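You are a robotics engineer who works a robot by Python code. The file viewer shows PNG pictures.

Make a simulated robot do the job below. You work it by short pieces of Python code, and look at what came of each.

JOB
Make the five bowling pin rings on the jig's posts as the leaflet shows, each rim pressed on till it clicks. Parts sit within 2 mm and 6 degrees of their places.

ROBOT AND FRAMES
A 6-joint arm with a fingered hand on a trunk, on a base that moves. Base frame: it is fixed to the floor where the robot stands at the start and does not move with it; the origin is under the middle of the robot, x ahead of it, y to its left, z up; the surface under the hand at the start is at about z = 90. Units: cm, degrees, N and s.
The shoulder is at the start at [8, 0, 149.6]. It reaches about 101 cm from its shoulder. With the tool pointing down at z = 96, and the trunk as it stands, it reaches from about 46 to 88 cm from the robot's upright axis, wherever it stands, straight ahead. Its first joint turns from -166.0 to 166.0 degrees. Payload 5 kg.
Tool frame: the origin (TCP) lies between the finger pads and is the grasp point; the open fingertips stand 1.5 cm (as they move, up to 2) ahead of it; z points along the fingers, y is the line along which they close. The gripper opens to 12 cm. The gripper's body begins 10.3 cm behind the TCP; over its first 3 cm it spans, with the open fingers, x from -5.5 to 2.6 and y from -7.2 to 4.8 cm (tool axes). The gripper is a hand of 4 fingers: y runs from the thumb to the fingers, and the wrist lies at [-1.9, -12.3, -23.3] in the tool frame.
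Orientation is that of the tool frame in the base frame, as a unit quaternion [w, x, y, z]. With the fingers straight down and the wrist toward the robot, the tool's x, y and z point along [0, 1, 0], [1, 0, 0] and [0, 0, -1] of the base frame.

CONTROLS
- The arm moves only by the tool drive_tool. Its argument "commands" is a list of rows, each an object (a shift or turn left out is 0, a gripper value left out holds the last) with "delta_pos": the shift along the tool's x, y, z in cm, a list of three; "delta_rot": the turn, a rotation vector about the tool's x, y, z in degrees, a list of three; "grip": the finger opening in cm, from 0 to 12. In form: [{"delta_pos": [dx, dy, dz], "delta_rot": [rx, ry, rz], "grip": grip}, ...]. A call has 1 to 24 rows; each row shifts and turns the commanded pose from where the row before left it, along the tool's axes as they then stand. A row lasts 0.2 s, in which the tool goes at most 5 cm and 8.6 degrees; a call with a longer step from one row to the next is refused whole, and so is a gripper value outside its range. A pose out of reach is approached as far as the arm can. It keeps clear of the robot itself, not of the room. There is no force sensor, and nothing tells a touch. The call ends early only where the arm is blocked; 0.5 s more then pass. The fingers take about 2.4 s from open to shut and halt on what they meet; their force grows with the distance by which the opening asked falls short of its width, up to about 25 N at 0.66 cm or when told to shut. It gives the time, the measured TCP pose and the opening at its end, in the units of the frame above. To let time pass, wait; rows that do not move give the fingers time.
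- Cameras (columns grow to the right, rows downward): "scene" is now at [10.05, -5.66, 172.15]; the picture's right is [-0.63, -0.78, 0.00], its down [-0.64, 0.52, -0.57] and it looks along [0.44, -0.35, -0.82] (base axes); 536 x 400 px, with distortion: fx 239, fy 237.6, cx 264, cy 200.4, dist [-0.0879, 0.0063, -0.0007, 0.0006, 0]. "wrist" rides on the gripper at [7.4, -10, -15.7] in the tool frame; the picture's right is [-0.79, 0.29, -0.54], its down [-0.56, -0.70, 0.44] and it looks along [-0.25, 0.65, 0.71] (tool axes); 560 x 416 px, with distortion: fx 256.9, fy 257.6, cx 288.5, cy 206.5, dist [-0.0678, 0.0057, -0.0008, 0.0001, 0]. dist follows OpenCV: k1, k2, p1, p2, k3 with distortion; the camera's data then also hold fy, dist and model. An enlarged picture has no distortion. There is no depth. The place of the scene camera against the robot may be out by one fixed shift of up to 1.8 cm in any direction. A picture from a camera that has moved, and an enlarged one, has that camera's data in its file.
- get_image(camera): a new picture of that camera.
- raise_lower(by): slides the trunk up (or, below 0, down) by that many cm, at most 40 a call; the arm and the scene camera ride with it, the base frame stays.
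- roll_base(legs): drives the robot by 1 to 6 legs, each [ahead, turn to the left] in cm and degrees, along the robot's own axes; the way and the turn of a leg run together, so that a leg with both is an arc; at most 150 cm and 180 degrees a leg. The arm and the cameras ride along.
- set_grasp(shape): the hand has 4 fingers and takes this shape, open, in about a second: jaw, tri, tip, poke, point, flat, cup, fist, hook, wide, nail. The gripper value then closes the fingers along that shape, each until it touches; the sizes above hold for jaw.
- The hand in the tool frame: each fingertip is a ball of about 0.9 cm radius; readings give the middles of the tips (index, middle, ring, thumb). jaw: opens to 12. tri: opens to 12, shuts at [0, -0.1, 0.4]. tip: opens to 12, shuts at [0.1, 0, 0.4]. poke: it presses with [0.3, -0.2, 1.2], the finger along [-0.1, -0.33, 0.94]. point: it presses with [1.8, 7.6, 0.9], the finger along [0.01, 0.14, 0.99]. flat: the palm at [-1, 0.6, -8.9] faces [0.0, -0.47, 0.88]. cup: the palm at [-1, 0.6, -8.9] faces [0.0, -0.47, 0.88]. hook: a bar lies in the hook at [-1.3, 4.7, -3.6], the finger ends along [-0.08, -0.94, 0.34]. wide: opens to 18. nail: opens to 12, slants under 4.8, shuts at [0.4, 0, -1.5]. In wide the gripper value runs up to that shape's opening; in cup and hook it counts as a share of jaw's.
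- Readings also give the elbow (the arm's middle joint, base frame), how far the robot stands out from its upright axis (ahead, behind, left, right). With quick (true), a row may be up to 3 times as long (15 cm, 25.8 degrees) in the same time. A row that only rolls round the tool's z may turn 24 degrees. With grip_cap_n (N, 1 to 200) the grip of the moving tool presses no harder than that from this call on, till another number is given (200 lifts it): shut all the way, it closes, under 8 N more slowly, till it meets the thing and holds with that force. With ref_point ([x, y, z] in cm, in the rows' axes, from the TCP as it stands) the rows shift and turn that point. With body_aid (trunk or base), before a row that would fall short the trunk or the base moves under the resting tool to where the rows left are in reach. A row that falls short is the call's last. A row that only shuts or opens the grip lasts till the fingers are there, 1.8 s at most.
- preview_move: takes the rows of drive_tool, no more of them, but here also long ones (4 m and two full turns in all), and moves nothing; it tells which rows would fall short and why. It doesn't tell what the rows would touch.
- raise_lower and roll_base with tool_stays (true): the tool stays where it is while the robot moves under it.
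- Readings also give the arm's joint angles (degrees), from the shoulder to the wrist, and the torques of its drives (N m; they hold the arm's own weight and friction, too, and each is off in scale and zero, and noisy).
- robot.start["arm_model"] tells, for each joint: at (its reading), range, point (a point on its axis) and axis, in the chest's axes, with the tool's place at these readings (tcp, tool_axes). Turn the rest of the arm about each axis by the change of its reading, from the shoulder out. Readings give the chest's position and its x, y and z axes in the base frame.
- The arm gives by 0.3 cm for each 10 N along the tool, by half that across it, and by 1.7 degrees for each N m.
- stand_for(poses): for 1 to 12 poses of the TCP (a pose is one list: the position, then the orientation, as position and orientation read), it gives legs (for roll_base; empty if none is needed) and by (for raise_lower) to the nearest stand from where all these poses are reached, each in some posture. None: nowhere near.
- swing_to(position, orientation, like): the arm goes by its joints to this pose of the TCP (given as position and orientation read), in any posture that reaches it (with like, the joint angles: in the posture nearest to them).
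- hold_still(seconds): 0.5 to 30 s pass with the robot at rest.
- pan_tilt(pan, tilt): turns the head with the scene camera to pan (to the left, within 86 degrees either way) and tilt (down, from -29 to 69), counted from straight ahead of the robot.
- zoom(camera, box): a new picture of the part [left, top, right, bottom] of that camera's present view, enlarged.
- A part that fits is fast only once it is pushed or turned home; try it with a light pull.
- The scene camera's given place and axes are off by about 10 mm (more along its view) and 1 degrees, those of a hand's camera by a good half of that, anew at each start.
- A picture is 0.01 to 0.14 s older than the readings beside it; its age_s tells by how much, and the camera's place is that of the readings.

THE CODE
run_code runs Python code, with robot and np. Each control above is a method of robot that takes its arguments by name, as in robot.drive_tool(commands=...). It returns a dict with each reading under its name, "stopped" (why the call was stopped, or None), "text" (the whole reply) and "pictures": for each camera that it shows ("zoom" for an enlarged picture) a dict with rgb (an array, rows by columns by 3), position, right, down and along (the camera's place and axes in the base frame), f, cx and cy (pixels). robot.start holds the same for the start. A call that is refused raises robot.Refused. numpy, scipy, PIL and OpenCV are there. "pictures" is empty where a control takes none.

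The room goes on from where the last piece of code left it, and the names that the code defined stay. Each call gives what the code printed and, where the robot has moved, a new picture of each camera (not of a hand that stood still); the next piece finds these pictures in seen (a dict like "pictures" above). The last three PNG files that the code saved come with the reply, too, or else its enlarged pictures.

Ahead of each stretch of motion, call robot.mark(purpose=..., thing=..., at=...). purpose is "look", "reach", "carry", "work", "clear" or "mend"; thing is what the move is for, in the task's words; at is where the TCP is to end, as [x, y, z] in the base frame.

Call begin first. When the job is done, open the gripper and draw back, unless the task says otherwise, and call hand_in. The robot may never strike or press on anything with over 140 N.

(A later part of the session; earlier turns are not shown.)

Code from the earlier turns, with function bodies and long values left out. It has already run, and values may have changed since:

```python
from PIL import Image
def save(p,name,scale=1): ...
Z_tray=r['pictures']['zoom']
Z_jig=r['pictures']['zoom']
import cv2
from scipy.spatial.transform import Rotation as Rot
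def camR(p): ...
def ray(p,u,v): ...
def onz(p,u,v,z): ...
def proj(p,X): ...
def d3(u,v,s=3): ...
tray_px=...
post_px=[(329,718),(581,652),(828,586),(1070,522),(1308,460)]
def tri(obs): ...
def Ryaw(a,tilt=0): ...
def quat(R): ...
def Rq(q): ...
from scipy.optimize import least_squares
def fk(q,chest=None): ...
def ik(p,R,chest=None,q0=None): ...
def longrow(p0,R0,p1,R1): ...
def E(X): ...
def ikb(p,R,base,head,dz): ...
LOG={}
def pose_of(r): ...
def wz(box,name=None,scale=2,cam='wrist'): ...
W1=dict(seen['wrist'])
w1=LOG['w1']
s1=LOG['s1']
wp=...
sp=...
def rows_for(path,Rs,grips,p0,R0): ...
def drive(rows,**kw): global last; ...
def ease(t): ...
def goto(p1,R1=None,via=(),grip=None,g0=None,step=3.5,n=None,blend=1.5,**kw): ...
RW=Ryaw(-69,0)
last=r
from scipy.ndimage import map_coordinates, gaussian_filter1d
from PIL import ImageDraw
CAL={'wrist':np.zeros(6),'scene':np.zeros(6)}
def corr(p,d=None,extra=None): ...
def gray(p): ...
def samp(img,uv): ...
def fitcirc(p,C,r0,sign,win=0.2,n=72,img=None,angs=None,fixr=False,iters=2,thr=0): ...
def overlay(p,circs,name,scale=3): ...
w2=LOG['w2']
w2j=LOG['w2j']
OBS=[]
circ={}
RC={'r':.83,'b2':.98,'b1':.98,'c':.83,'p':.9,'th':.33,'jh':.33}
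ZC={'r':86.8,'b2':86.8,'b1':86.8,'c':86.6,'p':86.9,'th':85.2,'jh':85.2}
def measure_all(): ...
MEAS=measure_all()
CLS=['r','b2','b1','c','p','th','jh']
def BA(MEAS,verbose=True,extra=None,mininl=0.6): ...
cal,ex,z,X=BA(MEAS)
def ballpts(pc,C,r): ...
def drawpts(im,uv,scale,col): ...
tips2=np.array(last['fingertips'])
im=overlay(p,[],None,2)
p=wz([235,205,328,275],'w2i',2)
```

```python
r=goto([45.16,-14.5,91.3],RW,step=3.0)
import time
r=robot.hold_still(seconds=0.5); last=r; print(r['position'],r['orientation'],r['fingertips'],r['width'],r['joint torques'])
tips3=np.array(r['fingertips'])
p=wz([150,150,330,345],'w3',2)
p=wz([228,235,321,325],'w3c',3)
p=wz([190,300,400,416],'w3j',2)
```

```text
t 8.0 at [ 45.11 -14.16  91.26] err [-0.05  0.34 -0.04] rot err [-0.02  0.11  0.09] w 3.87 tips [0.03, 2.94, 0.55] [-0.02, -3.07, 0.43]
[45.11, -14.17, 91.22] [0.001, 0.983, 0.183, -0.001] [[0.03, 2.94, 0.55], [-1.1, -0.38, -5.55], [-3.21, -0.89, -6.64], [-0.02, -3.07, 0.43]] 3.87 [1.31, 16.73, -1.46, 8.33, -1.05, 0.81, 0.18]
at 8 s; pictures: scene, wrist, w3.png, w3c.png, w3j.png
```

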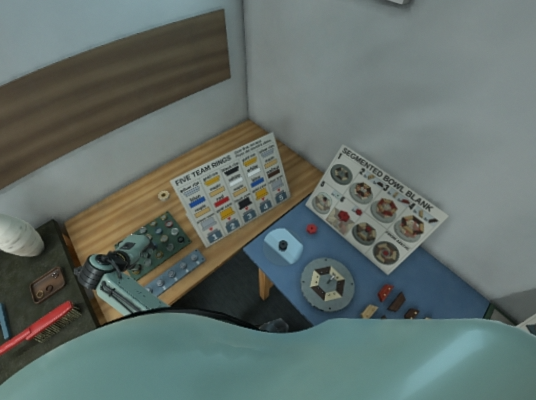

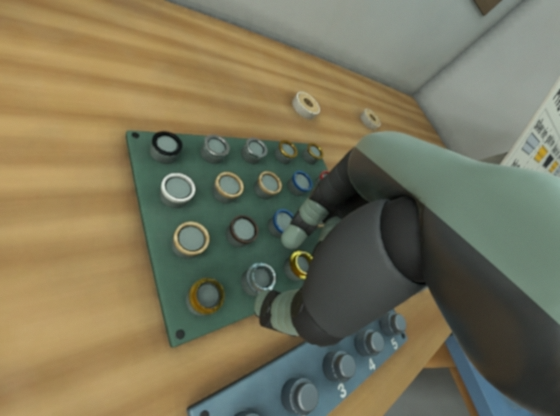

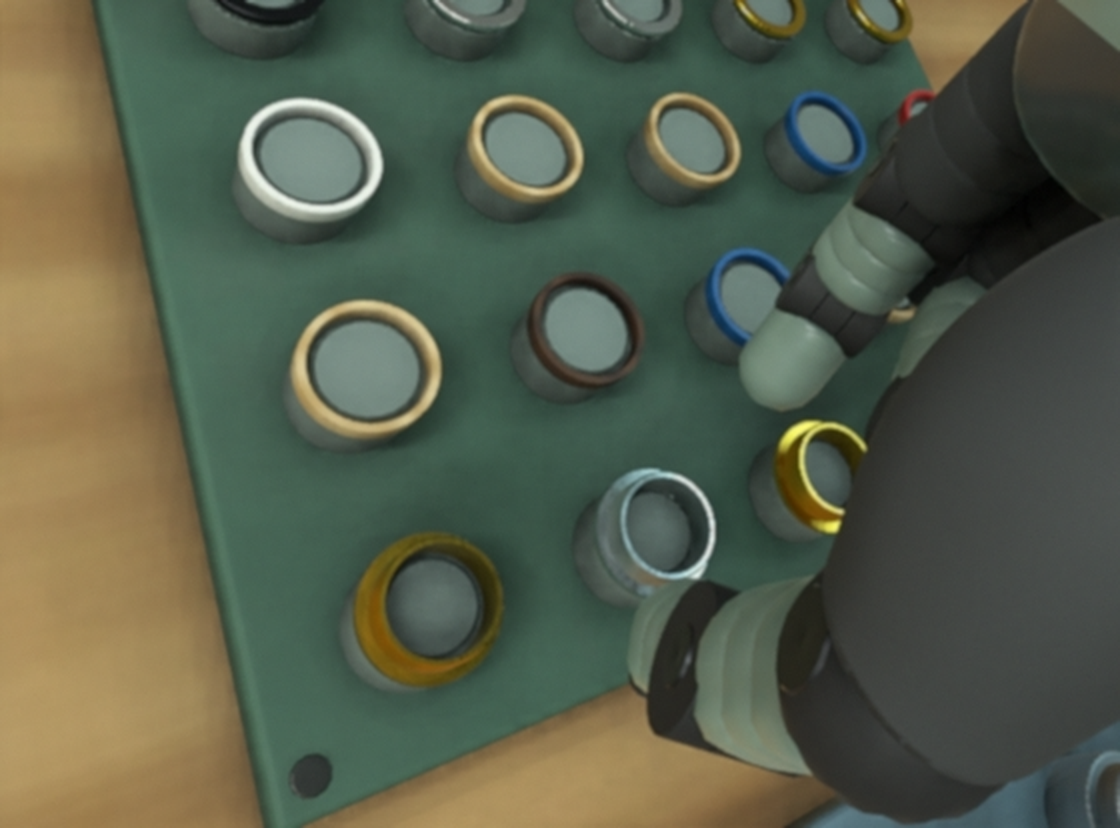

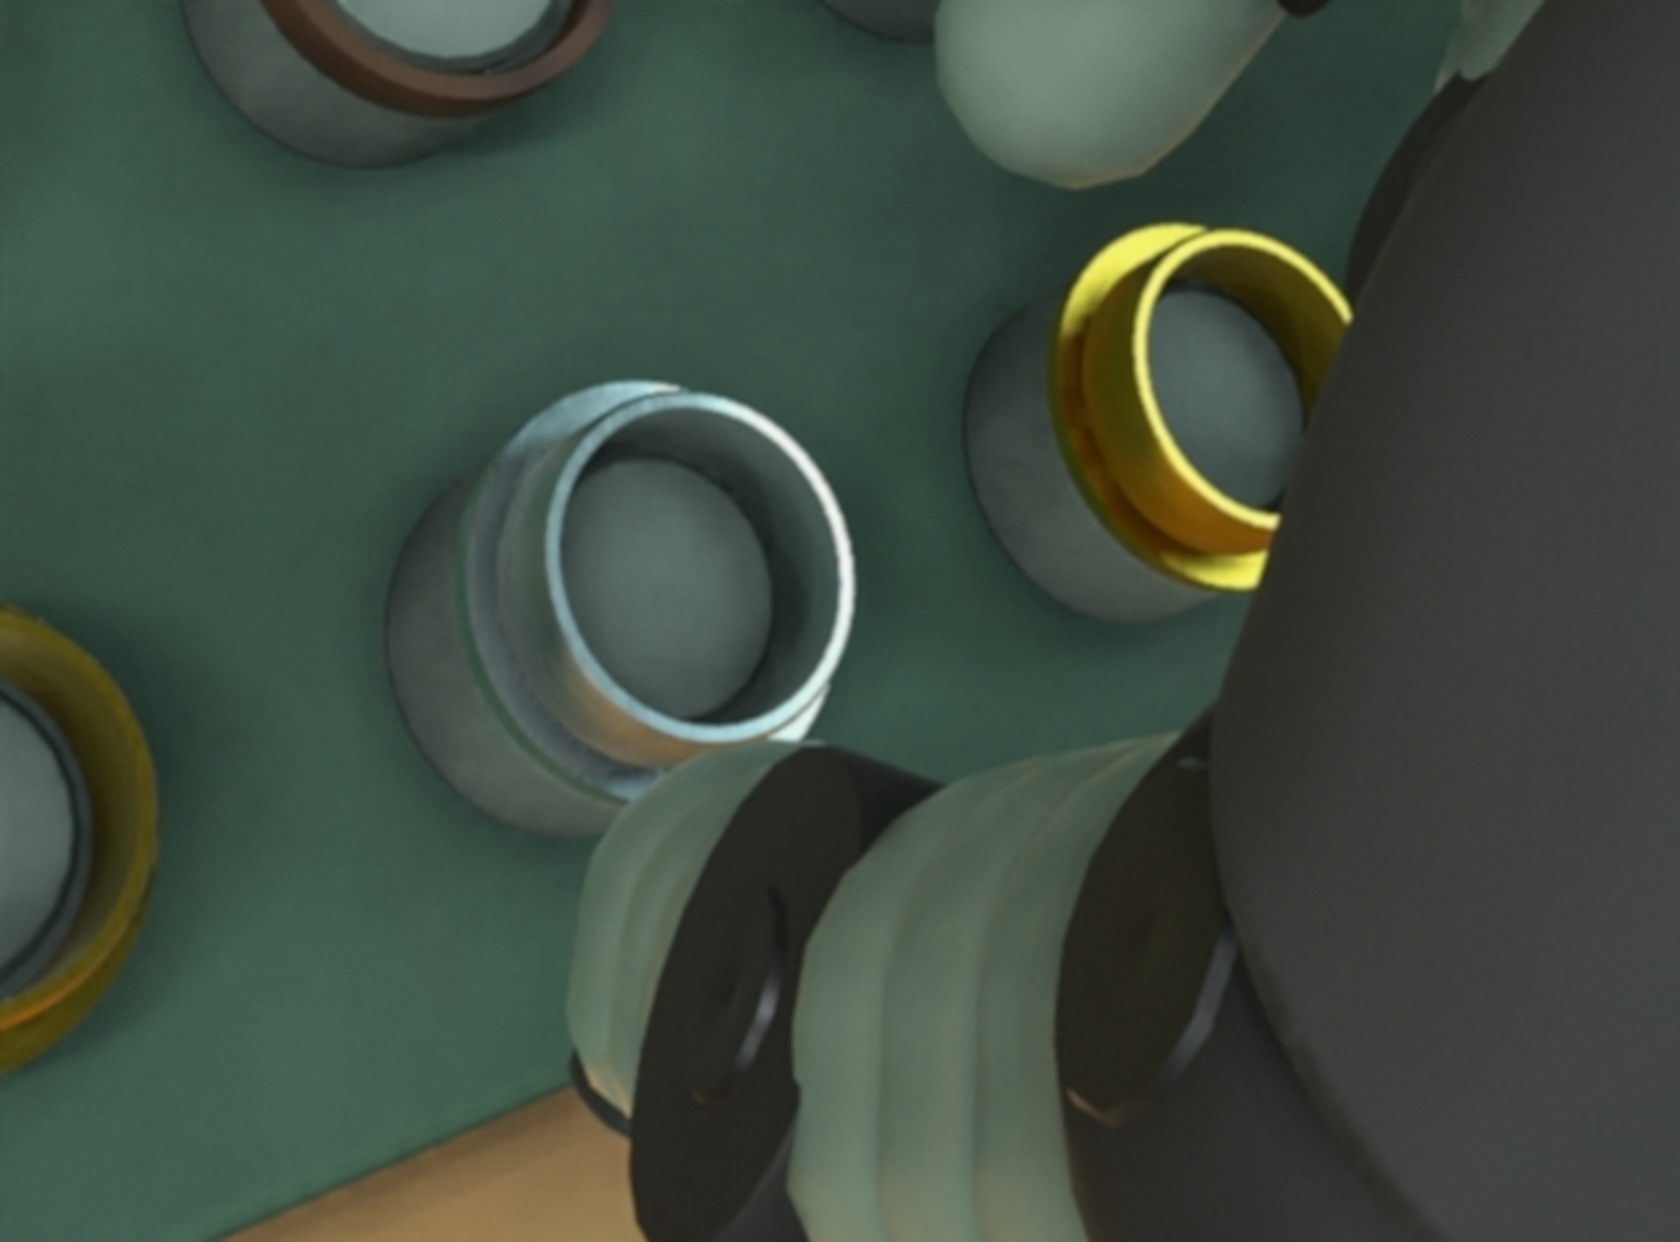

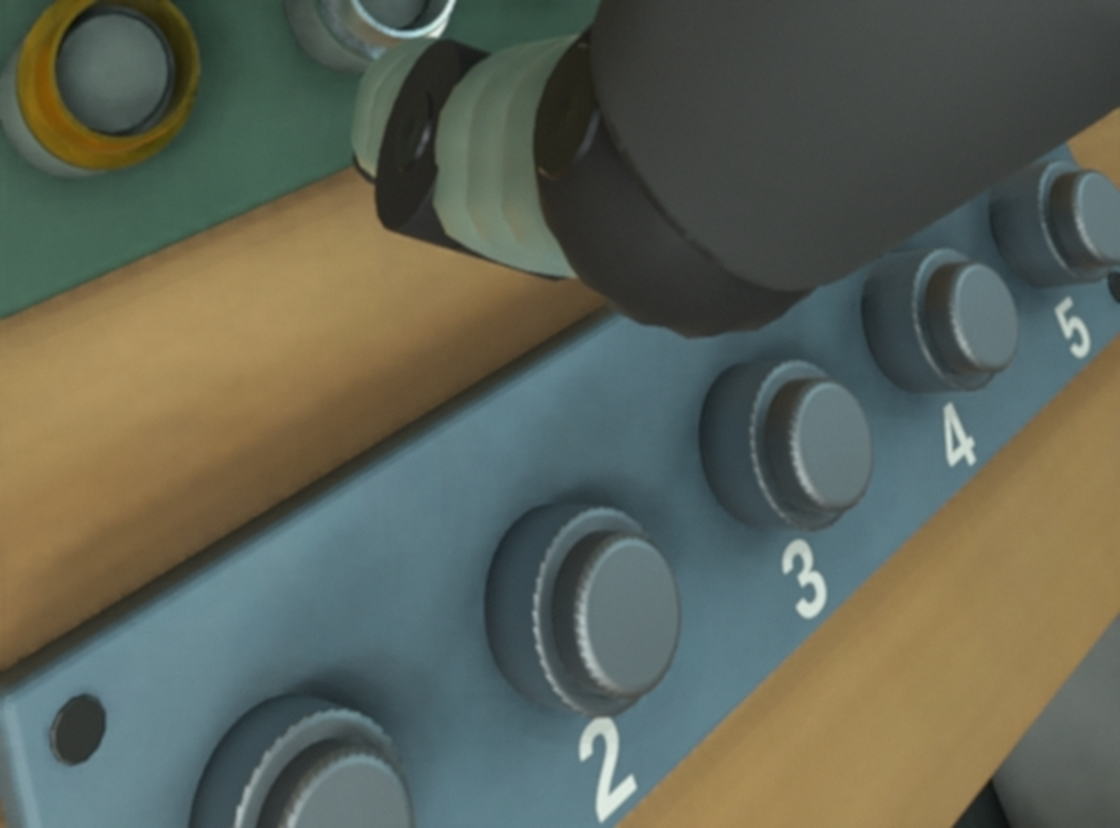

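```python
MAP=dict(X)
def fullcam():
    p=dict(robot.get_image(camera='wrist')['pictures']['wrist']); p['cam']='wrist'; p['tcp'],p['Rt']=pose_of(last); return p
def zoom_at(full,C,half=47,name=None,scale=2):
    u,v=proj(corr(full),C)[0]; W,H=full['rgb'].shape[1],full['rgb'].shape[0]; hv=half*H/W
    u=np.clip(u,half,W-half);v=np.clip(v,hv,H-hv)
    return wz([u-half,v-hv,u+half,v+hv],name,scale,full['cam'])
def add_view(g,keys,full=None):
    full=fullcam() if full is None else full; out=[]
    for k in keys:
        u,v=proj(corr(full),MAP[k])[0]
        if not(8<u<552 and 8<v<408): continue
        p=zoom_at(full,MAP[k]); pc=corr(p); sg=1 if k[0] in('th','jh') else -1
        f=fitcirc(pc,MAP[k],RC[k[0]],sg,win=0.14,iters=3)
        if f is None: print('fail',k); continue
        out.append((g,p,k,f['uv'],f))
    return out
m3=add_view('w3',[('th',0),('th',2),('jh',0),('jh',3),('r',0),('r',1),('b2',0),('b2',1),('b2',2),('b2',3),('b1',0),('b1',1),('c',0),('p',1),('p',2),('p',3),('p',4)])
for g,p,k,uv,f in m3: print(k,f['C']-MAP[k],round(f['r'],3),round(f['inl'],2))
# fingertip outlines
def sil(p,C,r,angs,win=14):
    pc=corr(p); uv=ballpts(pc,C,r); c=proj(pc,C)[0]; img=np.asarray(p['rgb']).astype(float); out=[]
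    for q in uv:
        d=q-c; a=np.degrees(np.arctan2(d[1],d[0]))%360
        if not angs[0]<=a<=angs[1]: continue
        d/=np.linalg.norm(d); s=np.arange(-win,win,.25); P=q+np.outer(s,d)
        g=sum(gaussian_filter1d(samp(img[...,i],P),4,order=1)**2 for i in range(3)); out.append(P[np.nanargmax(g)])
    return np.array(out)
SIL=[]
for name,p,t,r,angs,win in [('i',LOG['w2i'],tips2[0],.9,(70,200),6),('t',LOG['w2f'],tips2[3],1.0,(165,225),6),('t',w1,np.array([-0.05,-7.01,0.15]),1.0,(150,225),6)]:
    uv=sil(p,p['tcp']+p['Rt']@t,r,angs,win); SIL.append((name,p,t,uv))
    pc=corr(p); C=p['tcp']+p['Rt']@t
    print(name,np.array([np.linalg.norm(np.cross(C-pc['position'],ray(pc,*q))) for q in uv]).round(2))
W1['cam']='wrist';W1['tcp'],W1['Rt']=w1['tcp'],w1['Rt']
im=overlay(W1,[],None,8); drawpts(im,ballpts(corr(W1),W1['tcp']+W1['Rt']@np.array([0.02,6.37,0.42]),.9),8,(255,0,255)); im.crop((280*8,170*8,350*8,235*8)).save('o1.png')
```

```text
('th', 0) [ 0.037 -0.202  0.   ] 0.36 1.0
('th', 2) [-0.073 -0.117  0.   ] 0.348 0.78
('jh', 3) [-0.061 -0.172  0.   ] 0.309 0.47
('r', 0) [ 0.022 -0.219  0.   ] 0.835 0.97
('r', 1) [-0.021 -0.034  0.   ] 0.987 0.49
('b2', 0) [ 0.002 -0.047  0.   ] 1.101 0.5
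('b2', 1) [-0.047 -0.101  0.   ] 1.075 0.46
('b2', 2) [-0.073 -0.14   0.   ] 1.053 0.54
('b2', 3) [-0.069 -0.189  0.   ] 1.03 0.51
('b1', 0) [-0.046 -0.173  0.   ] 0.968 1.0
('b1', 1) [-0.002 -0.076  0.   ] 1.087 0.54
('c', 0) [-0.067 -0.152  0.   ] 0.824 0.79
('p', 1) [-0.175 -0.156  0.   ] 0.897 0.79
('p', 2) [-0.166 -0.129  0.   ] 0.865 0.62
('p', 3) [0.091 0.042 0.   ] 0.939 0.56
('p', 4) [0.075 0.059 0.   ] 0.907 0.44
i [0.92 0.92 0.94 0.95 0.95 0.94 0.94 0.95 0.95 0.94 0.94 0.93 0.92 0.92 0.92 0.91 0.89 0.89 0.9  0.89 0.86]
t [0.99 1.   0.98 0.98 0.99 1.   1.02 1.05 1.08 1.08]
t [0.99 0.99 0.97 0.96 0.98 1.   1.03 1.06 1.07 1.08 1.08]
at 8 s; pictures: o1.png
```

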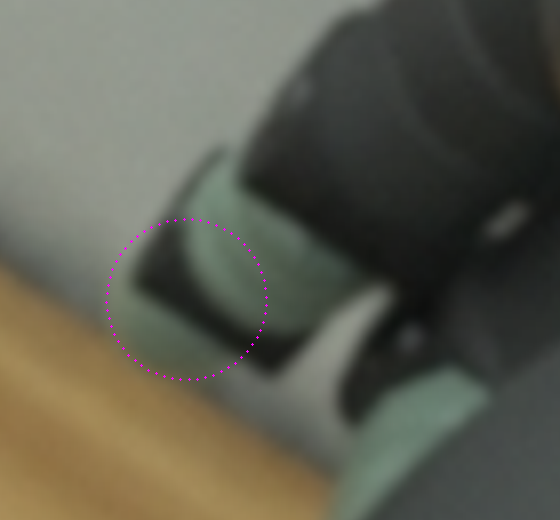

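```python
def ringscore(pc,img,C,r,sign,n=36,dr=0.04):
    th=np.linspace(0,2*np.pi,n,endpoint=False); U=np.c_[np.cos(th),np.sin(th),0*th]
    a=samp(img,proj(pc,C+(r+dr)*U)); b=samp(img,proj(pc,C+(r-dr)*U))
    d=np.nan_to_num(sign*(a-b)); return np.tanh(d/15).mean()
def coarse(pc,C,r,sign,rng=0.35,st=0.035,img=None):
    img=gray(pc) if img is None else img; g=np.arange(-rng,rng+1e-6,st)
    S=np.array([[ringscore(pc,img,C+[dx,dy,0],r,sign) for dy in g] for dx in g]); return g,S
def add_view(g,keys,full=None,verbose=False):
    full=fullcam() if full is None else full; items=[]; tot=0
    for k in keys:
        u,v=proj(corr(full),MAP[k])[0]
        if not(8<u<552 and 8<v<408): continue
        p=zoom_at(full,MAP[k]); items.append((k,p))
    for k,p in items[:6]:
        gr,S=coarse(corr(p),MAP[k],RC[k[0]],1 if k[0] in('th','jh') else -1); tot=tot+S
    i,j=np.unravel_index(np.argmax(tot),tot.shape); sh=np.array([gr[i],gr[j],0]); out=[]
    for k,p in items:
        pc=corr(p); sg=1 if k[0] in('th','jh') else -1
        gr,S=coarse(pc,MAP[k]+sh,RC[k[0]],sg,rng=0.12,st=0.03); i,j=np.unravel_index(np.argmax(S),S.shape)
        f=fitcirc(pc,MAP[k]+sh+[gr[i],gr[j],0],RC[k[0]],sg,win=0.08,iters=2)
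        if f is None: continue
        out.append((g,p,k,f['uv'],f))
        if verbose: print(k,f['C']-MAP[k],round(f['r'],3),round(f['inl'],2))
    return out
RC.update({'th':.345,'jh':.345,'b1':.975,'b2':.975,'p':.91})
m3=add_view('w3',[('th',0),('th',2),('b2',0),('b1',0),('b1',1),('r',0),('jh',0),('jh',3),('r',1),('b2',1),('b2',2),('b2',3),('c',0),('p',1),('p',2),('p',3),('p',4)],verbose=True)
def tipres(cal,ex,z,X):
    R=[]
    for name,p,t,uv in SIL:
        pc=corr(p,cal['wrist']); C=p['tcp']+p['Rt']@t
        Rc=camR(pc); d=np.c_[(uv[:,0]-p['cx'])/p['f'],(uv[:,1]-p['cy'])/p['f'],np.ones(len(uv))]@Rc; d/=np.linalg.norm(d,axis=1)[:,None]
        e=np.linalg.norm(np.cross(C-pc['position'],d),axis=1)-(0.92 if name=='i' else 1.0)
        R.append(e/(0.03*np.sqrt(len(e)/2)))
    return np.concatenate(R)
cal,ex,z,X=BA(MEAS+m3,extra=tipres)
for k in [('c',1),('b1',0),('b1',4),('r',0),('p',0),('p',4)]: print(k,X[k],X[k]-MAP[k])
```

```text
('th', 0) [ 0.037 -0.202  0.   ] 0.359 1.0
('th', 2) [-0.071 -0.108  0.   ] 0.353 0.92
('b2', 0) [-0.016 -0.196  0.   ] 0.97 1.0
('b1', 0) [-0.046 -0.173  0.   ] 0.968 1.0
('b1', 1) [-0.065 -0.202  0.   ] 0.968 1.0
('r', 0) [ 0.023 -0.219  0.   ] 0.834 1.0
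('jh', 3) [-0.212 -0.212  0.   ] 0.361 1.0
('r', 1) [-0.013 -0.236  0.   ] 0.827 1.0
('b2', 1) [-0.036 -0.225  0.   ] 0.97 1.0
('b2', 2) [-0.063 -0.246  0.   ] 0.967 0.9
('b2', 3) [-0.082 -0.275  0.   ] 0.97 1.0
('c', 0) [-0.065 -0.268  0.   ] 0.822 0.78
('p', 1) [-0.182 -0.156  0.   ] 0.895 0.92
('p', 2) [-0.208 -0.195  0.   ] 0.901 0.9
('p', 3) [-0.202 -0.225  0.   ] 0.926 0.88
('p', 4) [-0.2   -0.244  0.   ] 0.921 0.86
cost 31.31752765605757 295 rms by picture [('w2', 0.51), ('w2', 0.3), ('w1', 0.42), ('s1', 0.48), ('s0', 0.31), ('s0', 0.36), ('w3', 0.23), ('w3', 1.48), ('w3', 0.27), ('w3', 0.02), ('w3', 0.14), ('w3', 0.16), ('w3', 0.3), ('w3', 0.27), ('w3', 0.14), ('w3', 0.35), ('w3', 0.21), ('w3', 2.53), ('w3', 0.4), ('w3', 0.62), ('w3', 0.42), ('w3', 0.26)]
wrist [ 0.486 -0.226  0.611] [ 0.461 -0.083  0.057] sd [0.037 0.052 0.114] [0.144 0.125 0.152]
scene [0.295 0.333 1.296] [ 0.203  0.295 -0.289] sd [0.234 0.237 0.243] [0.131 0.17  0.193]
s0 [-0.244  0.093  0.028] [0.062 0.002 0.074]
s1 [ 0.    -0.001 -0.005] [-0.034  0.016 -0.001]
w1 [ 0.018  0.014 -0.019] [ 0.015 -0.042 -0.025]
w2 [-0.055 -0.053  0.058] [ 0.024  0.004 -0.021]
w3 [ 0.03   0.034 -0.029] [-0.028  0.021  0.042]
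{'r': 87.414, 'b2': 87.421, 'b1': 87.421, 'c': 87.439, 'p': 88.177, 'th': 86.039, 'jh': 86.242} sd z 0.14014747180295933
('c', 1) [ 45.158 -14.353  87.439] [0.001 0.142 0.506]
('b1', 0) [ 51.274 -11.823  87.421] [-0.059  0.139  0.438]
('b1', 4) [ 43.595 -29.346  87.421] [0.08  0.215 0.438]
('r', 0) [ 59.672 -15.504  87.414] [-0.097  0.203  0.438]
('p', 0) [38.309 -6.142 88.177] [0.009 0.037 0.441]
('p', 4) [ 30.651 -23.655  88.177] [0.15  0.104 0.441]
at 8 s; pictures: 080_zoom.png, 081_zoom.png, 082_zoom.png
```

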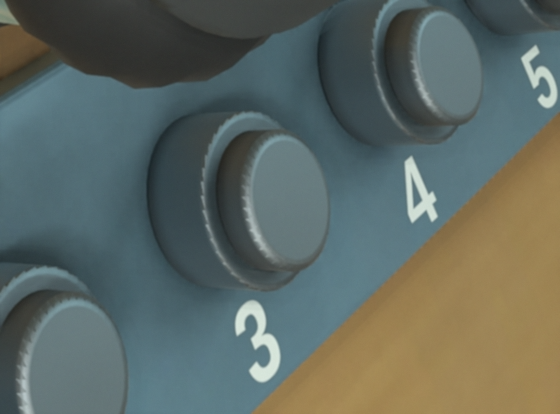

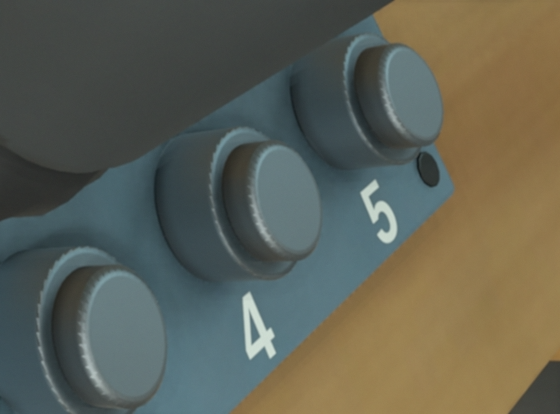

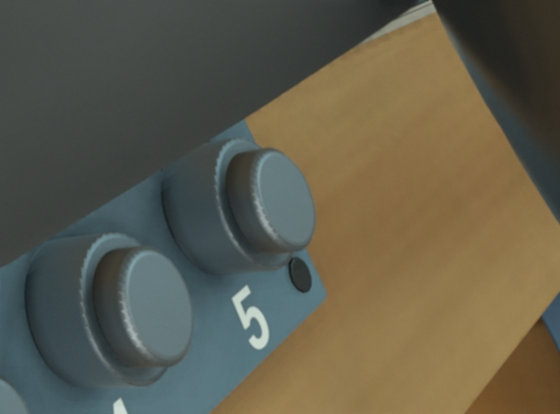

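```python
def adopt(cal,ex,z,X):
    global MAP,EX
    CAL['wrist']=cal['wrist'].copy();CAL['scene']=cal['scene'].copy();ZC.update({k:float(v) for k,v in z.items()}); MAP=dict(X); EX=dict(ex)
adopt(cal,ex,z,X)
full3=fullcam()
def profile_scan(pc,C,zs,rs,angs,name,sc=4):
    """edge strength of level circles about the upright axis through C"""
    img=np.asarray(pc['rgb']).astype(float); th=np.radians(angs); U=np.c_[np.cos(th),np.sin(th),0*th]; out=np.zeros((len(zs),len(rs)))
    G=np.sqrt(sum(cv2.Sobel(cv2.GaussianBlur(img[...,i],(0,0),1),cv2.CV_64F,1,0)**2+cv2.Sobel(cv2.GaussianBlur(img[...,i],(0,0),1),cv2.CV_64F,0,1)**2 for i in range(3)))
    G=np.sqrt(G)
    for i,zz in enumerate(zs):
        P=(np.r_[C[:2],zz]+rs[:,None,None]*U[None]).reshape(-1,3)
        out[i]=np.nanmean(samp(G,proj(pc,P)).reshape(len(rs),-1),axis=1)
    return out
from scipy.ndimage import maximum_filter
def peaks(o,zs,rs,n=8):
    m=(o==maximum_filter(o,size=(11,7))); I=np.argwhere(m); I=sorted(I,key=lambda ij:-o[tuple(ij)])[:n]
    return [(round(float(zs[i]),2),round(float(rs[j]),2),round(float(o[i,j]),1)) for i,j in I]
zs=np.arange(85.8,88.8,0.01);rs=np.arange(0.7,1.6,0.01)
ims=[]
for k in [('c',1),('c',0),('b1',0),('b2',0),('r',1),('p',1)]:
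    p=zoom_at(full3,MAP[k]); pc=corr(p,extra=EX['w3']); LOG['g'+k[0]+str(k[1])]=p
    v=pc['position']-MAP[k]; a0=np.degrees(np.arctan2(v[1],v[0]))
    print(k,'near',peaks(profile_scan(pc,MAP[k],zs,rs,a0+np.linspace(-85,85,50),''),zs,rs,9))
    print(k,'all ',peaks(profile_scan(pc,MAP[k],zs,rs,np.linspace(0,360,90),''),zs,rs,6))
    ims.append(np.asarray(p['rgb']))
Image.fromarray(np.vstack([np.hstack(ims[:3]),np.hstack(ims[3:])]).astype(np.uint8)).save('o1.png')
```

```text
('c', 1) near [(88.03, 0.98, 19.7), (88.01, 1.06, 16.6), (88.26, 1.1, 15.3), (87.77, 0.94, 15.0), (87.44, 1.32, 9.8), (86.88, 1.04, 8.6), (86.49, 0.83, 7.7), (86.43, 0.8, 7.7), (86.3, 0.73, 7.6)]
('c', 1) all  [(88.03, 0.98, 21.3), (88.03, 1.07, 18.9), (88.12, 1.02, 18.5), (87.93, 1.03, 17.1), (87.46, 1.32, 14.2), (87.81, 1.2, 12.6)]
('c', 0) near [(87.94, 0.99, 13.3), (87.15, 1.31, 11.5), (87.37, 0.82, 11.0), (87.08, 0.8, 9.2), (85.85, 0.95, 8.5), (85.96, 0.98, 8.5), (87.39, 0.9, 8.4), (86.31, 1.08, 8.4), (86.21, 1.05, 8.4)]
('c', 0) all  [(87.34, 0.81, 11.9), (87.93, 0.99, 10.0), (87.32, 1.32, 9.9), (88.07, 1.02, 9.8), (86.5, 1.13, 8.6), (87.95, 1.07, 8.6)]
('b1', 0) near [(87.6, 1.15, 20.4), (87.42, 0.95, 14.6), (87.04, 0.93, 14.3), (87.63, 1.32, 14.1), (88.02, 1.31, 13.5), (87.26, 1.32, 13.4), (87.95, 1.17, 12.4), (88.24, 1.29, 12.0), (86.46, 1.01, 10.2)]
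('b1', 0) all  [(87.62, 1.32, 17.9), (87.54, 1.13, 16.5), (87.42, 0.95, 15.2), (87.82, 1.23, 14.5), (87.26, 1.02, 13.6), (87.13, 1.28, 11.5)]
('b2', 0) near [(87.59, 1.14, 24.3), (87.64, 1.33, 16.6), (87.23, 1.32, 16.5), (87.21, 0.93, 16.5), (87.92, 1.32, 15.5), (87.41, 0.95, 14.7), (86.45, 0.88, 12.0), (87.18, 1.07, 11.7), (86.81, 0.85, 11.5)]
('b2', 0) all  [(87.62, 1.32, 20.8), (87.54, 1.12, 18.8), (87.77, 1.23, 16.7), (87.42, 0.96, 15.3), (87.33, 1.0, 15.3), (87.21, 1.31, 14.1)]
('r', 1) near [(87.59, 1.32, 16.2), (86.89, 0.7, 12.6), (87.42, 0.82, 11.7), (87.59, 0.98, 10.9), (86.62, 0.7, 10.6), (87.22, 1.23, 10.1), (87.11, 1.13, 10.1), (86.91, 0.96, 10.0), (87.38, 1.28, 9.7)]
('r', 1) all  [(87.59, 0.98, 13.7), (87.41, 0.81, 13.6), (87.59, 1.32, 12.8), (87.21, 0.99, 11.2), (87.39, 1.16, 10.9), (87.09, 1.11, 9.3)]
('p', 1) near [(87.58, 1.23, 13.9), (87.41, 1.13, 12.4), (87.57, 1.14, 11.6), (88.18, 0.88, 11.4), (86.76, 0.7, 10.8), (87.01, 0.87, 10.6), (86.87, 0.79, 10.5), (87.98, 0.74, 10.2), (88.29, 0.81, 9.9)]
('p', 1) all  [(87.57, 1.22, 10.7), (88.25, 0.9, 10.0), (87.7, 1.21, 8.7), (87.57, 1.14, 8.1), (86.76, 0.7, 7.4), (87.15, 0.97, 7.3)]
at 8 s; pictures: o1.png
```

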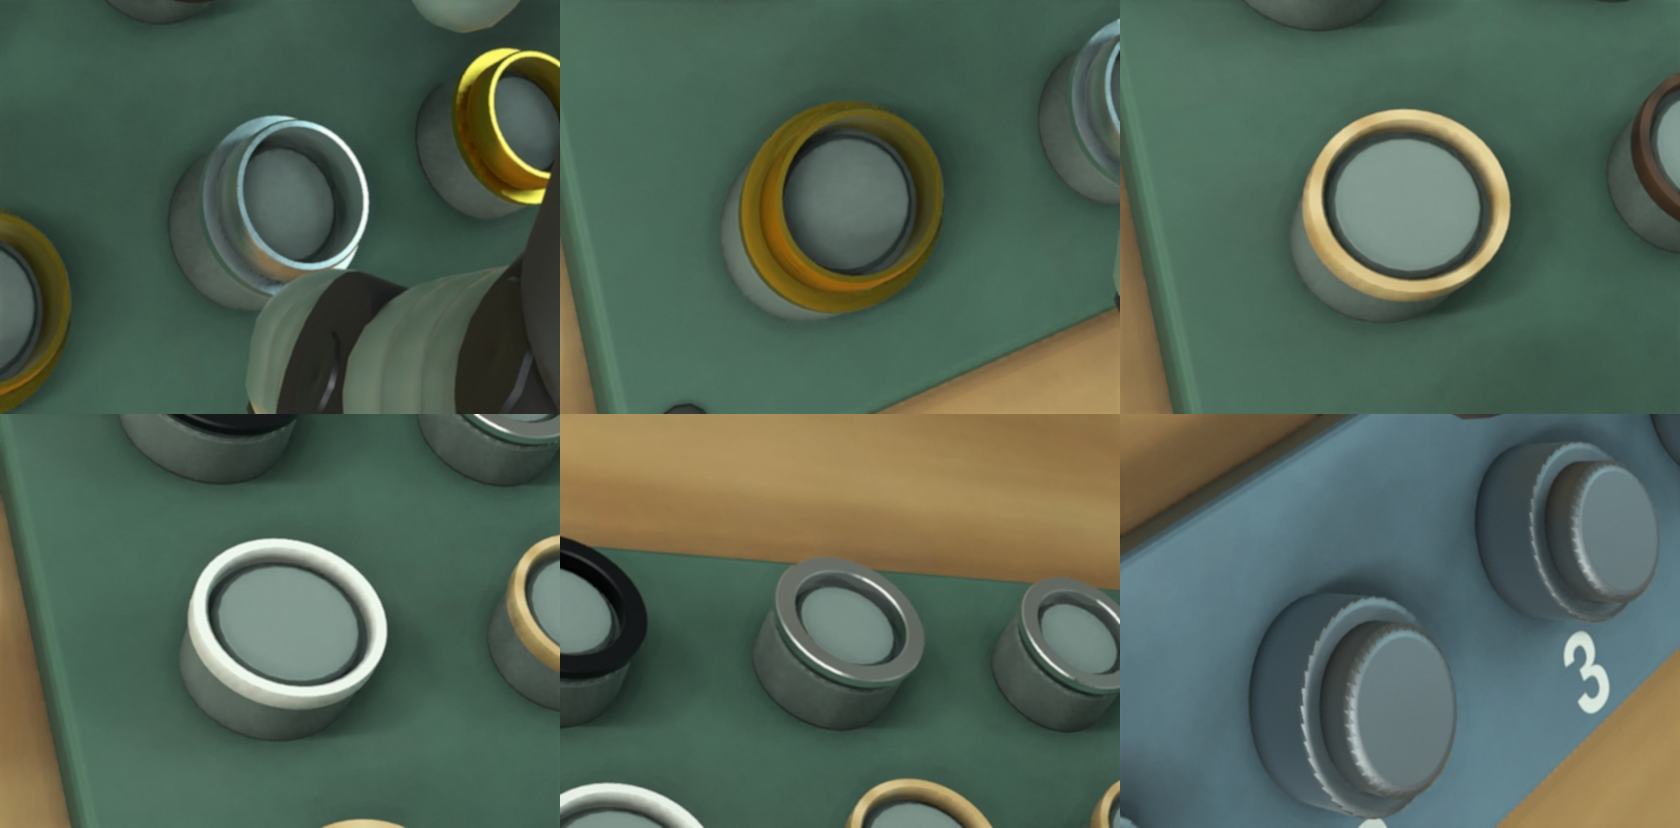

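```python
def on_toolx(p,u,v,x):
    pc=corr(p); o=p['Rt'].T@(pc['position']-p['tcp']); d=p['Rt'].T@ray(pc,u,v); return o+d*(x-o[0])/d[0]
for x in (0.9,1.1,1.3):
    print(x,'index DIP hub',on_toolx(LOG['w2i'],*d3(728,115,2),x),'edge',on_toolx(LOG['w2i'],*d3(662,222,2),x),'thumb IP hub',on_toolx(LOG['w2f'],*d3(683,890),x),on_toolx(LOG['w2f'],*d3(630,1085),x),on_toolx(LOG['w2f'],*d3(745,702),x))
print('barrel far end',on_toolx(LOG['w2i'],*d3(872,368,2),-0.9),on_toolx(LOG['w2i'],*d3(872,368,2),-0.7))
fs=dict(seen['scene']);fs['cam']='scene'
p=zoom_at(fs,np.array([45,-14,92.]),half=45,name='o1',scale=3)
p=wz([260,150,380,260],'o2',2)
```

```text
0.9 index DIP hub [ 0.9    4.263 -0.564] edge [ 0.9    3.492 -0.116] thumb IP hub [ 0.9   -3.948 -1.385] [ 0.9   -5.088 -1.612] [ 0.9   -2.74  -1.298]
1.1 index DIP hub [ 1.1    3.813 -1.06 ] edge [ 1.1    3.068 -0.628] thumb IP hub [ 1.1   -4.127 -1.855] [ 1.1   -5.229 -2.074] [ 1.1   -2.959 -1.771]
1.3 index DIP hub [ 1.3    3.363 -1.557] edge [ 1.3    2.643 -1.139] thumb IP hub [ 1.3   -4.305 -2.325] [ 1.3   -5.37  -2.536] [ 1.3   -3.177 -2.243]
barrel far end [-0.9    3.333 -0.296] [-0.7    3.01  -0.685]
at 8 s; pictures: o1.png, o2.png
```

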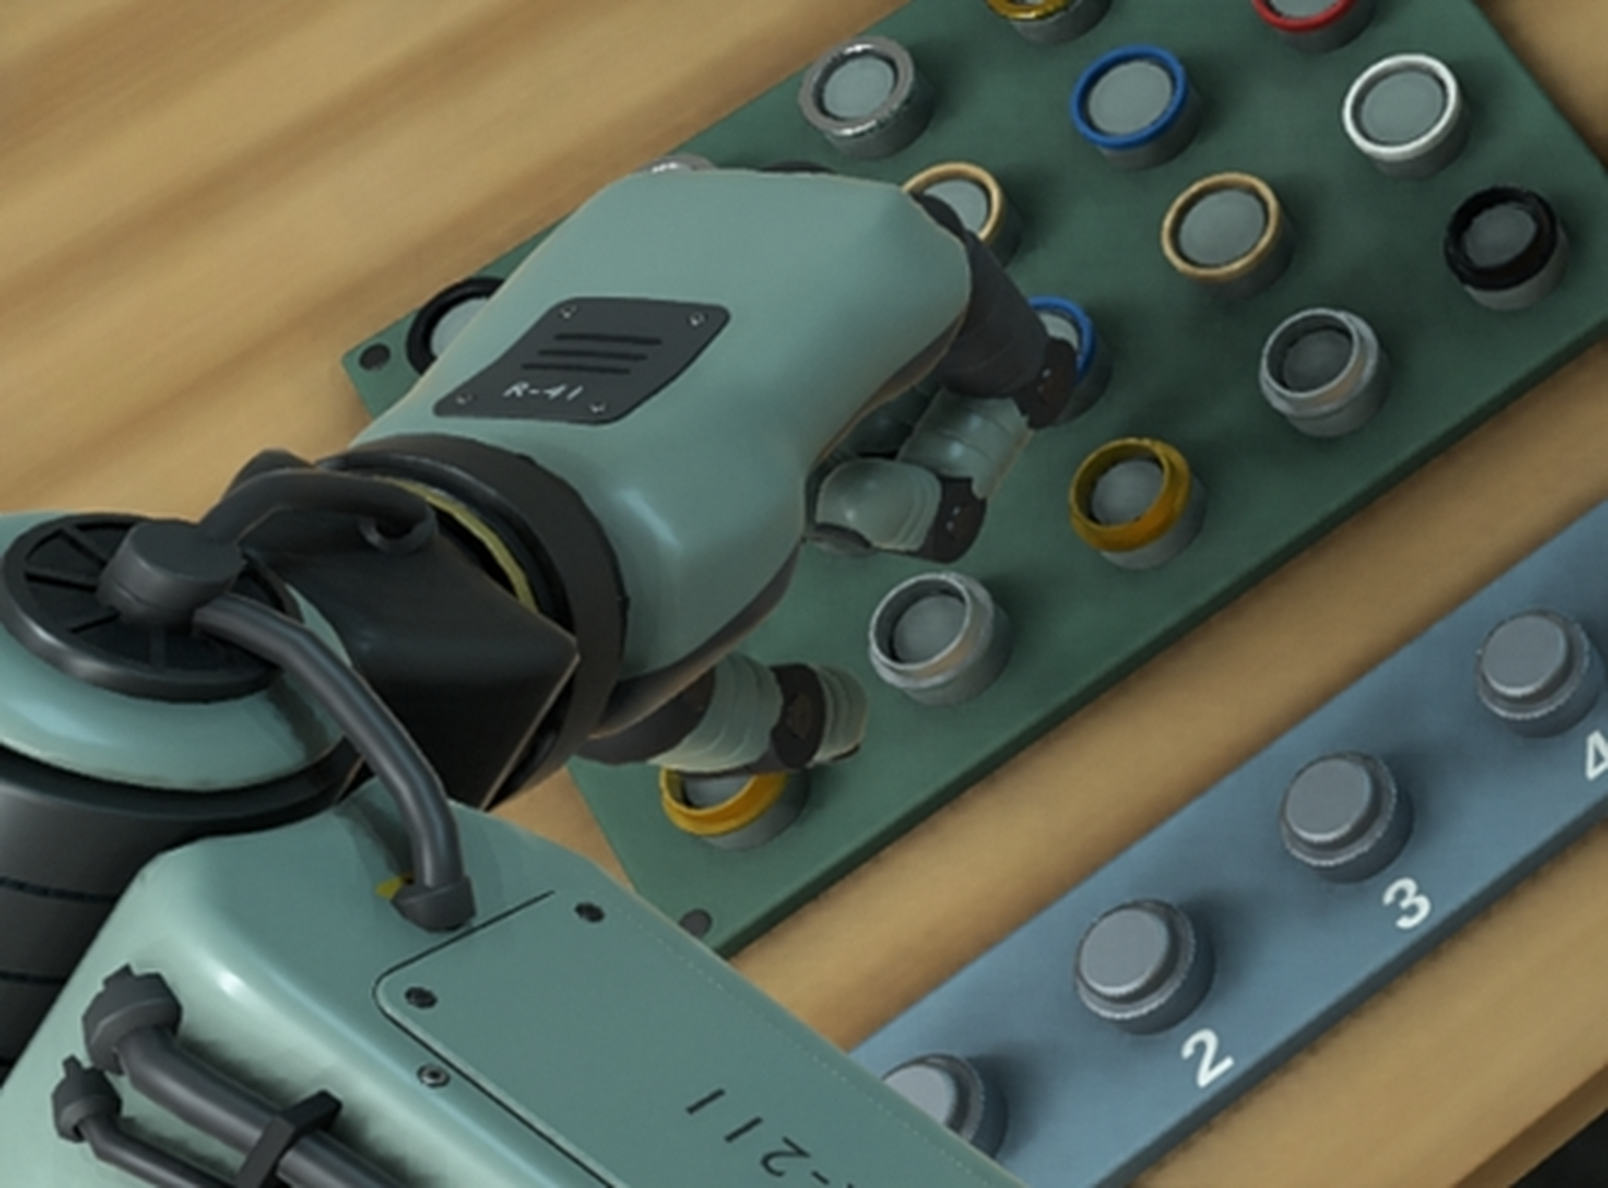

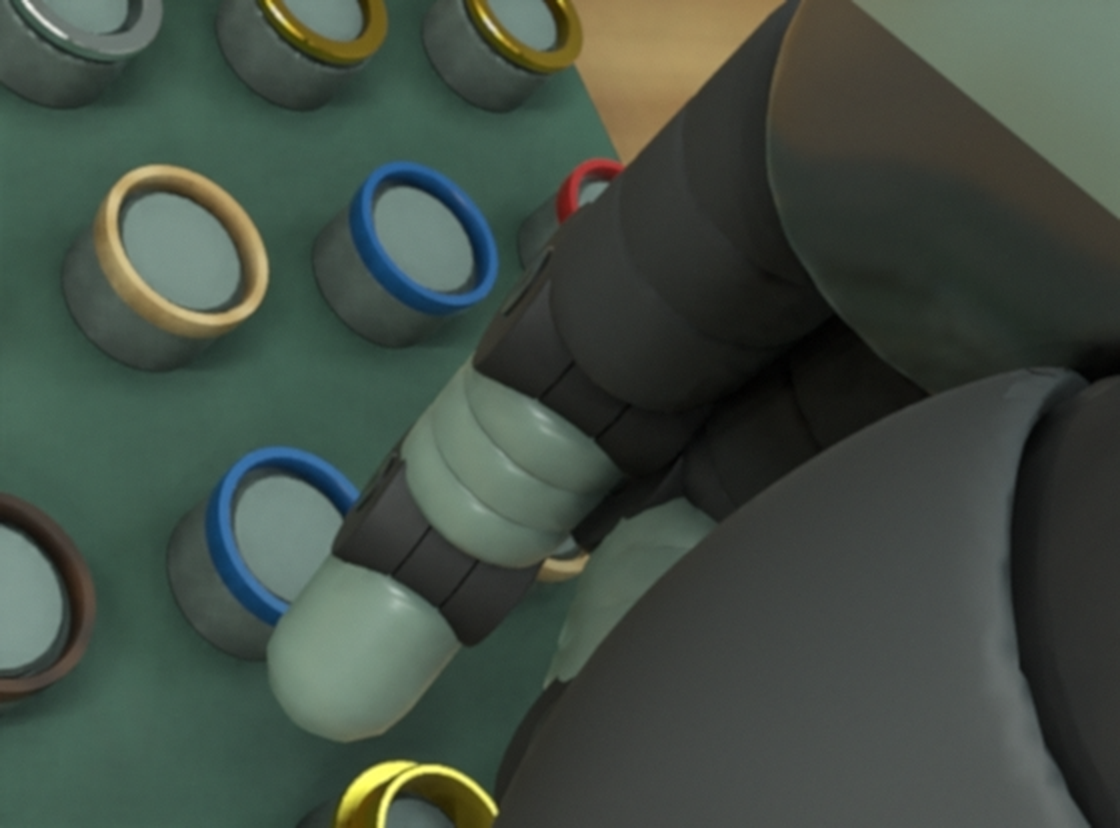

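```python
def regrid():
    """pegs and posts on exact grids"""
    global MAP
    rowi={'c':0,'b1':1,'b2':2,'r':3}
    ks=[k for k in MAP if k[0] in('b1','b2','r')]
    A=np.array([[1,k[1],rowi[k[0]]] for k in ks],float); w=np.array([0.5 if k[0]=='r' else 1 for k in ks])[:,None]
    B=np.linalg.lstsq(A*w,np.array([MAP[k][:2] for k in ks])*w,rcond=None)[0]
    for r_,j in rowi.items():
        for i in range(5): MAP[(r_,i)]=np.r_[np.array([1,i,j])@B,ZC['b1']]
    print('pitch',np.linalg.norm(B[1]),np.linalg.norm(B[2]))
    c=np.mean([MAP[('jh',i)][:2] for i in range(4)],axis=0); d=(MAP[('jh',1)]+MAP[('jh',3)]-MAP[('jh',0)]-MAP[('jh',2)])[:2]; d/=np.linalg.norm(d)
    for i in range(5):
        n=np.r_[c+d*np.linalg.norm(B[1])*(i-2),ZC['p']]; print('post',i,n-MAP[('p',i)]); MAP[('p',i)]=n
regrid()
def pnp(ms,prior=0.15):
    def res(x):
        R=[]
        for g,p,k,uv,f in ms:
            pc=corr(p,extra=x); dep=(MAP[k]-pc['position'])@pc['along']
            R.append((proj(pc,MAP[k])[0]-uv)*dep/p['f']/(0.008*(3 if k[0] in('c','p') else 2 if k[0]=='r' else 1)))
        R.append(x/np.r_[[prior]*3,[.002]*3]); return np.concatenate(R)
    s=least_squares(res,np.zeros(6),loss='soft_l1',f_scale=1.5,x_scale=np.r_[[.1]*3,[.002]*3]); return s.x,float(np.sqrt(np.mean(s.fun[:-6]**2)))
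VIEWS={}; GONE=set()
def visible(full,k):
    pc=corr(full); uv=proj(pc,MAP[k])[0]
    if not(12<uv[0]<548 and 12<uv[1]<404): return False
    return cv2.pointPolygonTest(HANDPOLY,(float(uv[0]),float(uv[1])),True)<-(RC[k[0]]*257/np.linalg.norm(MAP[k]-pc['position'])*0.9)
HANDPOLY=np.array([[252,305],[258,285],[275,240],[300,205],[325,170],[365,133],[400,130],[560,170],[560,416],[520,416],[470,375],[425,290],[330,347],[300,338],[258,322]],np.float32)
def locate(name,nmax=9,verbose=False):
    full=fullcam(); pc=corr(full)
    ks=[k for k in MAP if k[0] in('th','jh','b1','b2','r') and k not in GONE and visible(full,k)]
    ks.sort(key=lambda k:np.linalg.norm(MAP[k]-pc['position'])*(0.8 if k[0] in('th','jh') else 1))
    ms=[m for m in add_view(name,ks[:nmax],full,verbose) if m[4]['inl']>=0.75]
    x,rms=pnp(ms); pe=corr(full,extra=x)
    dR=Rot.from_rotvec(x[3:]).as_matrix(); tcp=pe['position']+dR@(full['tcp']-pc['position'])
    v=dict(name=name,full=full,ms=ms,x=x,tcp=tcp,R=dR@full['Rt'],tips=np.array(last['fingertips']),read=full['tcp']); VIEWS[name]=v
    print(name,'n',len(ms),'rms %.2f'%rms,'tcp(map)',tcp,'map-read',tcp-full['tcp'],'rot',np.degrees(x[3:]).round(2))
    return v
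V=locate('w3b')
def shift(d,n=None,grip=None,step=2.0,via=(),**kw):
    p0,R0=pose_of(last); return goto(p0+np.array(d,float),RW,n=n,grip=grip,step=step,via=[p0+np.array(v,float) for v in via],**kw)
GP=np.array([0.05,0.0,0.47])
ZPED=ZC['b1']-0.2
tgt=np.r_[MAP[('c',1)][:2],ZPED+0.2]-RW@GP; print('target',tgt)
d=tgt-V['tcp']
r=shift(d,via=[[d[0],d[1],-1.5]],step=1.3)
r=robot.hold_still(seconds=0.5); last=r; print(r['position'])
V=locate('w4'); print('off',V['tcp']-tgt)
p=zoom_at(V['full'],MAP[('c',1)],name='o1',scale=2)
fs=dict(robot.get_image(camera='scene')['pictures']['scene']);fs['cam']='scene'
p=zoom_at(fs,MAP[('c',1)],half=30,name='o2',scale=2)
```

```text
pitch 4.783103504970413 4.588148076190526
post 0 [ 0.009 -0.004  0.   ]
post 1 [ 0.011 -0.006  0.   ]
post 2 [ 0.005 -0.002  0.   ]
post 3 [-0.009  0.     0.   ]
post 4 [-0.006 -0.018  0.   ]
w3b n 9 rms 0.43 tcp(map) [ 45.14  -14.153  91.198] map-read [ 0.03   0.017 -0.022] rot [-0.03  0.01  0.07]
target [ 45.106 -14.377  87.891]
t 9.6 at [ 45.05 -14.36  88.05] err [-0.025  0.034  0.136] rot err [-0.02  0.11  0.09] w 3.87 tips [0.03, 2.94, 0.55] [-0.02, -3.07, 0.43]
[45.08, -14.35, 88.09]
w4 n 9 rms 0.33 tcp(map) [ 44.968 -14.326  88.116] map-read [-0.112  0.024  0.026] rot [ 0.04 -0.04 -0.05]
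off [-0.138  0.051  0.224]
at 10 s; pictures: scene, wrist, o1.png, o2.png
```

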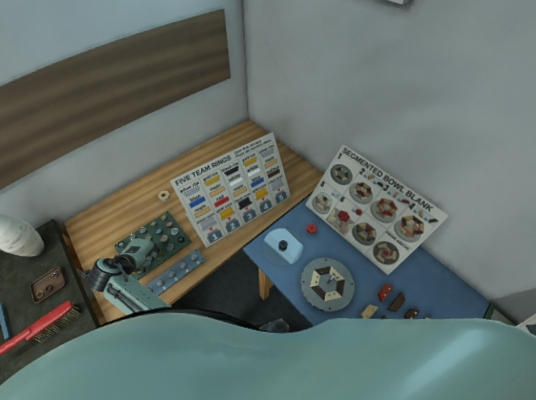

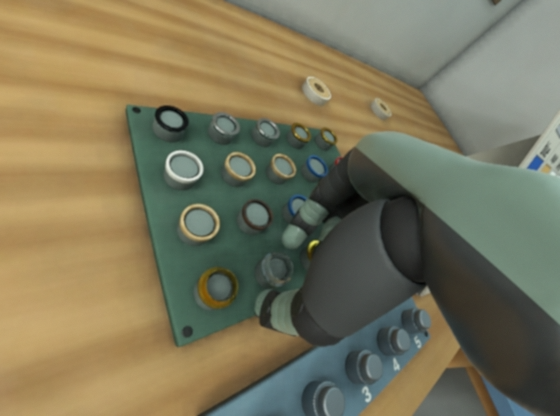

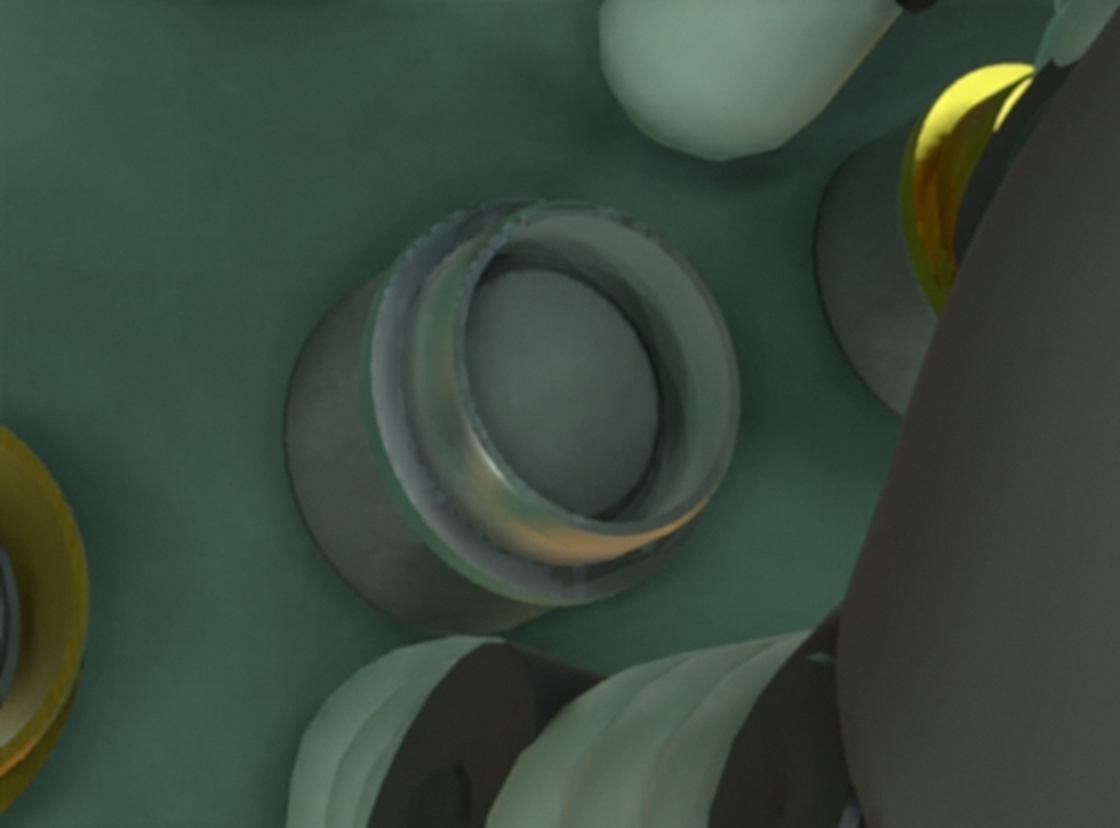

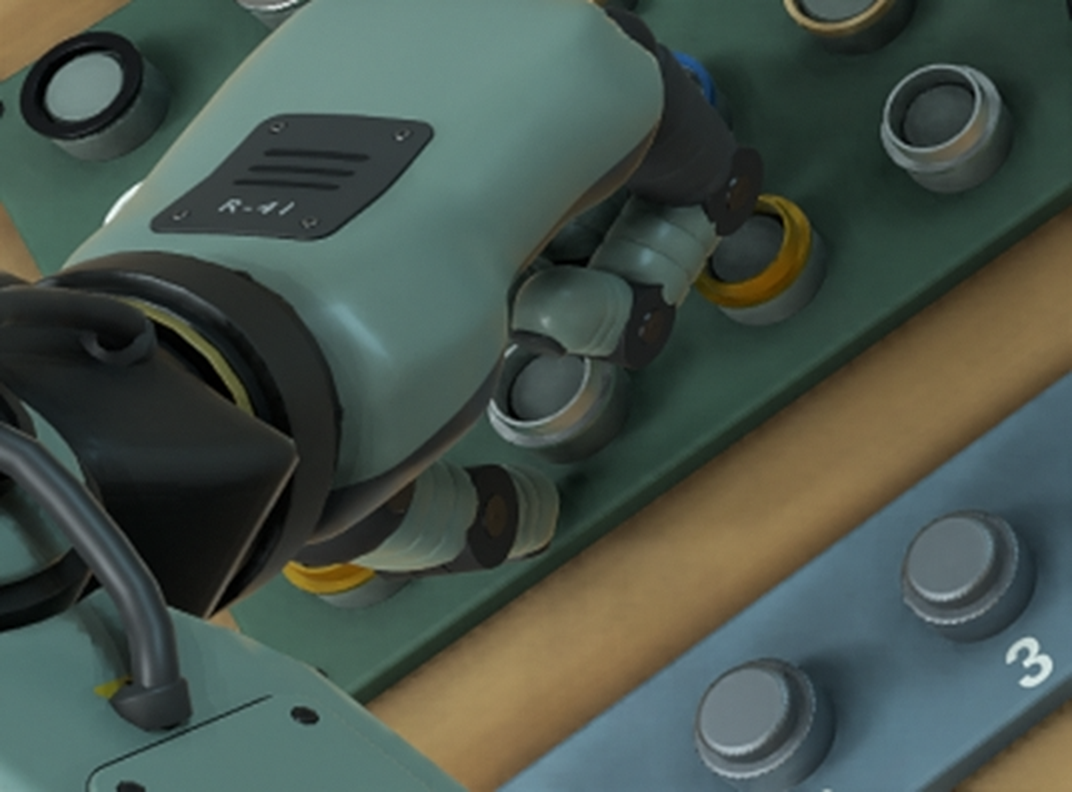

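```python
CMD=np.zeros(3)   # summed commanded shift, in base axes
TRACK=[(CMD.copy(),V['tcp'].copy(),'w4')]
def rel(ds,grips=None,**kw):
    """ds: list of shifts in base axes, one a row"""
    global CMD
    rows=[]
    for i,d in enumerate(ds):
        row={'delta_pos':(RW.T@np.array(d,float)).tolist()}
        if grips is not None and grips[i] is not None: row['grip']=float(grips[i])
        rows.append(row); CMD=CMD+np.array(d,float); PATH.append(CMD.copy())
    r=drive(rows,**kw); print('t %.1f'%r['time_s'],'read',r['position'],'w',r['width'],'tips',r['fingertips'][0],r['fingertips'][3]); return r
PATH=[CMD.copy()]
def look(name,**kw):
    v=locate(name,**kw); v['cmd']=CMD.copy(); v['ipath']=len(PATH); TRACK.append((CMD.copy(),v['tcp'].copy(),name,len(PATH)))
    print('   actual-cmd',v['tcp']-CMD-TRACK[0][1]); return v
d=tgt-V['tcp']
r=rel([d,[0,0,0],[0,0,0]],[None,None,0],grip_cap_n=5)
r=robot.hold_still(seconds=0.5); last=r; print(r['position'],r['width'],r['fingertips'])
V=look('w5'); print('off',V['tcp']-tgt)
p=zoom_at(V['full'],MAP[('c',1)],name='g5',scale=2)
def szoom(C,name,half=30,scale=2):
    fs=dict(robot.get_image(camera='scene')['pictures']['scene']);fs['cam']='scene'
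    return zoom_at(fs,np.array(C,float),half=half,name=name,scale=scale)
p=szoom(MAP[('c',1)],'o2')
```

```text
t 12.0 read [45.07, -14.43, 87.93] w 2.05 tips [0.16, 1.79, 0.47] [-0.04, -2.17, 0.36]
[45.07, -14.43, 87.95] 1.99 [[0.16, 1.79, 0.47], [-1.14, -0.39, -6.57], [-3.24, -0.67, -7.46], [-0.04, -2.17, 0.36]]
w5 n 9 rms 0.39 tcp(map) [ 45.001 -14.586  88.051] map-read [-0.069 -0.156  0.101] rot [-0.04  0.02 -0.02]
   actual-cmd [-0.105 -0.21   0.159]
off [-0.105 -0.21   0.159]
at 12 s; pictures: scene, wrist, g5.png, o2.png
```

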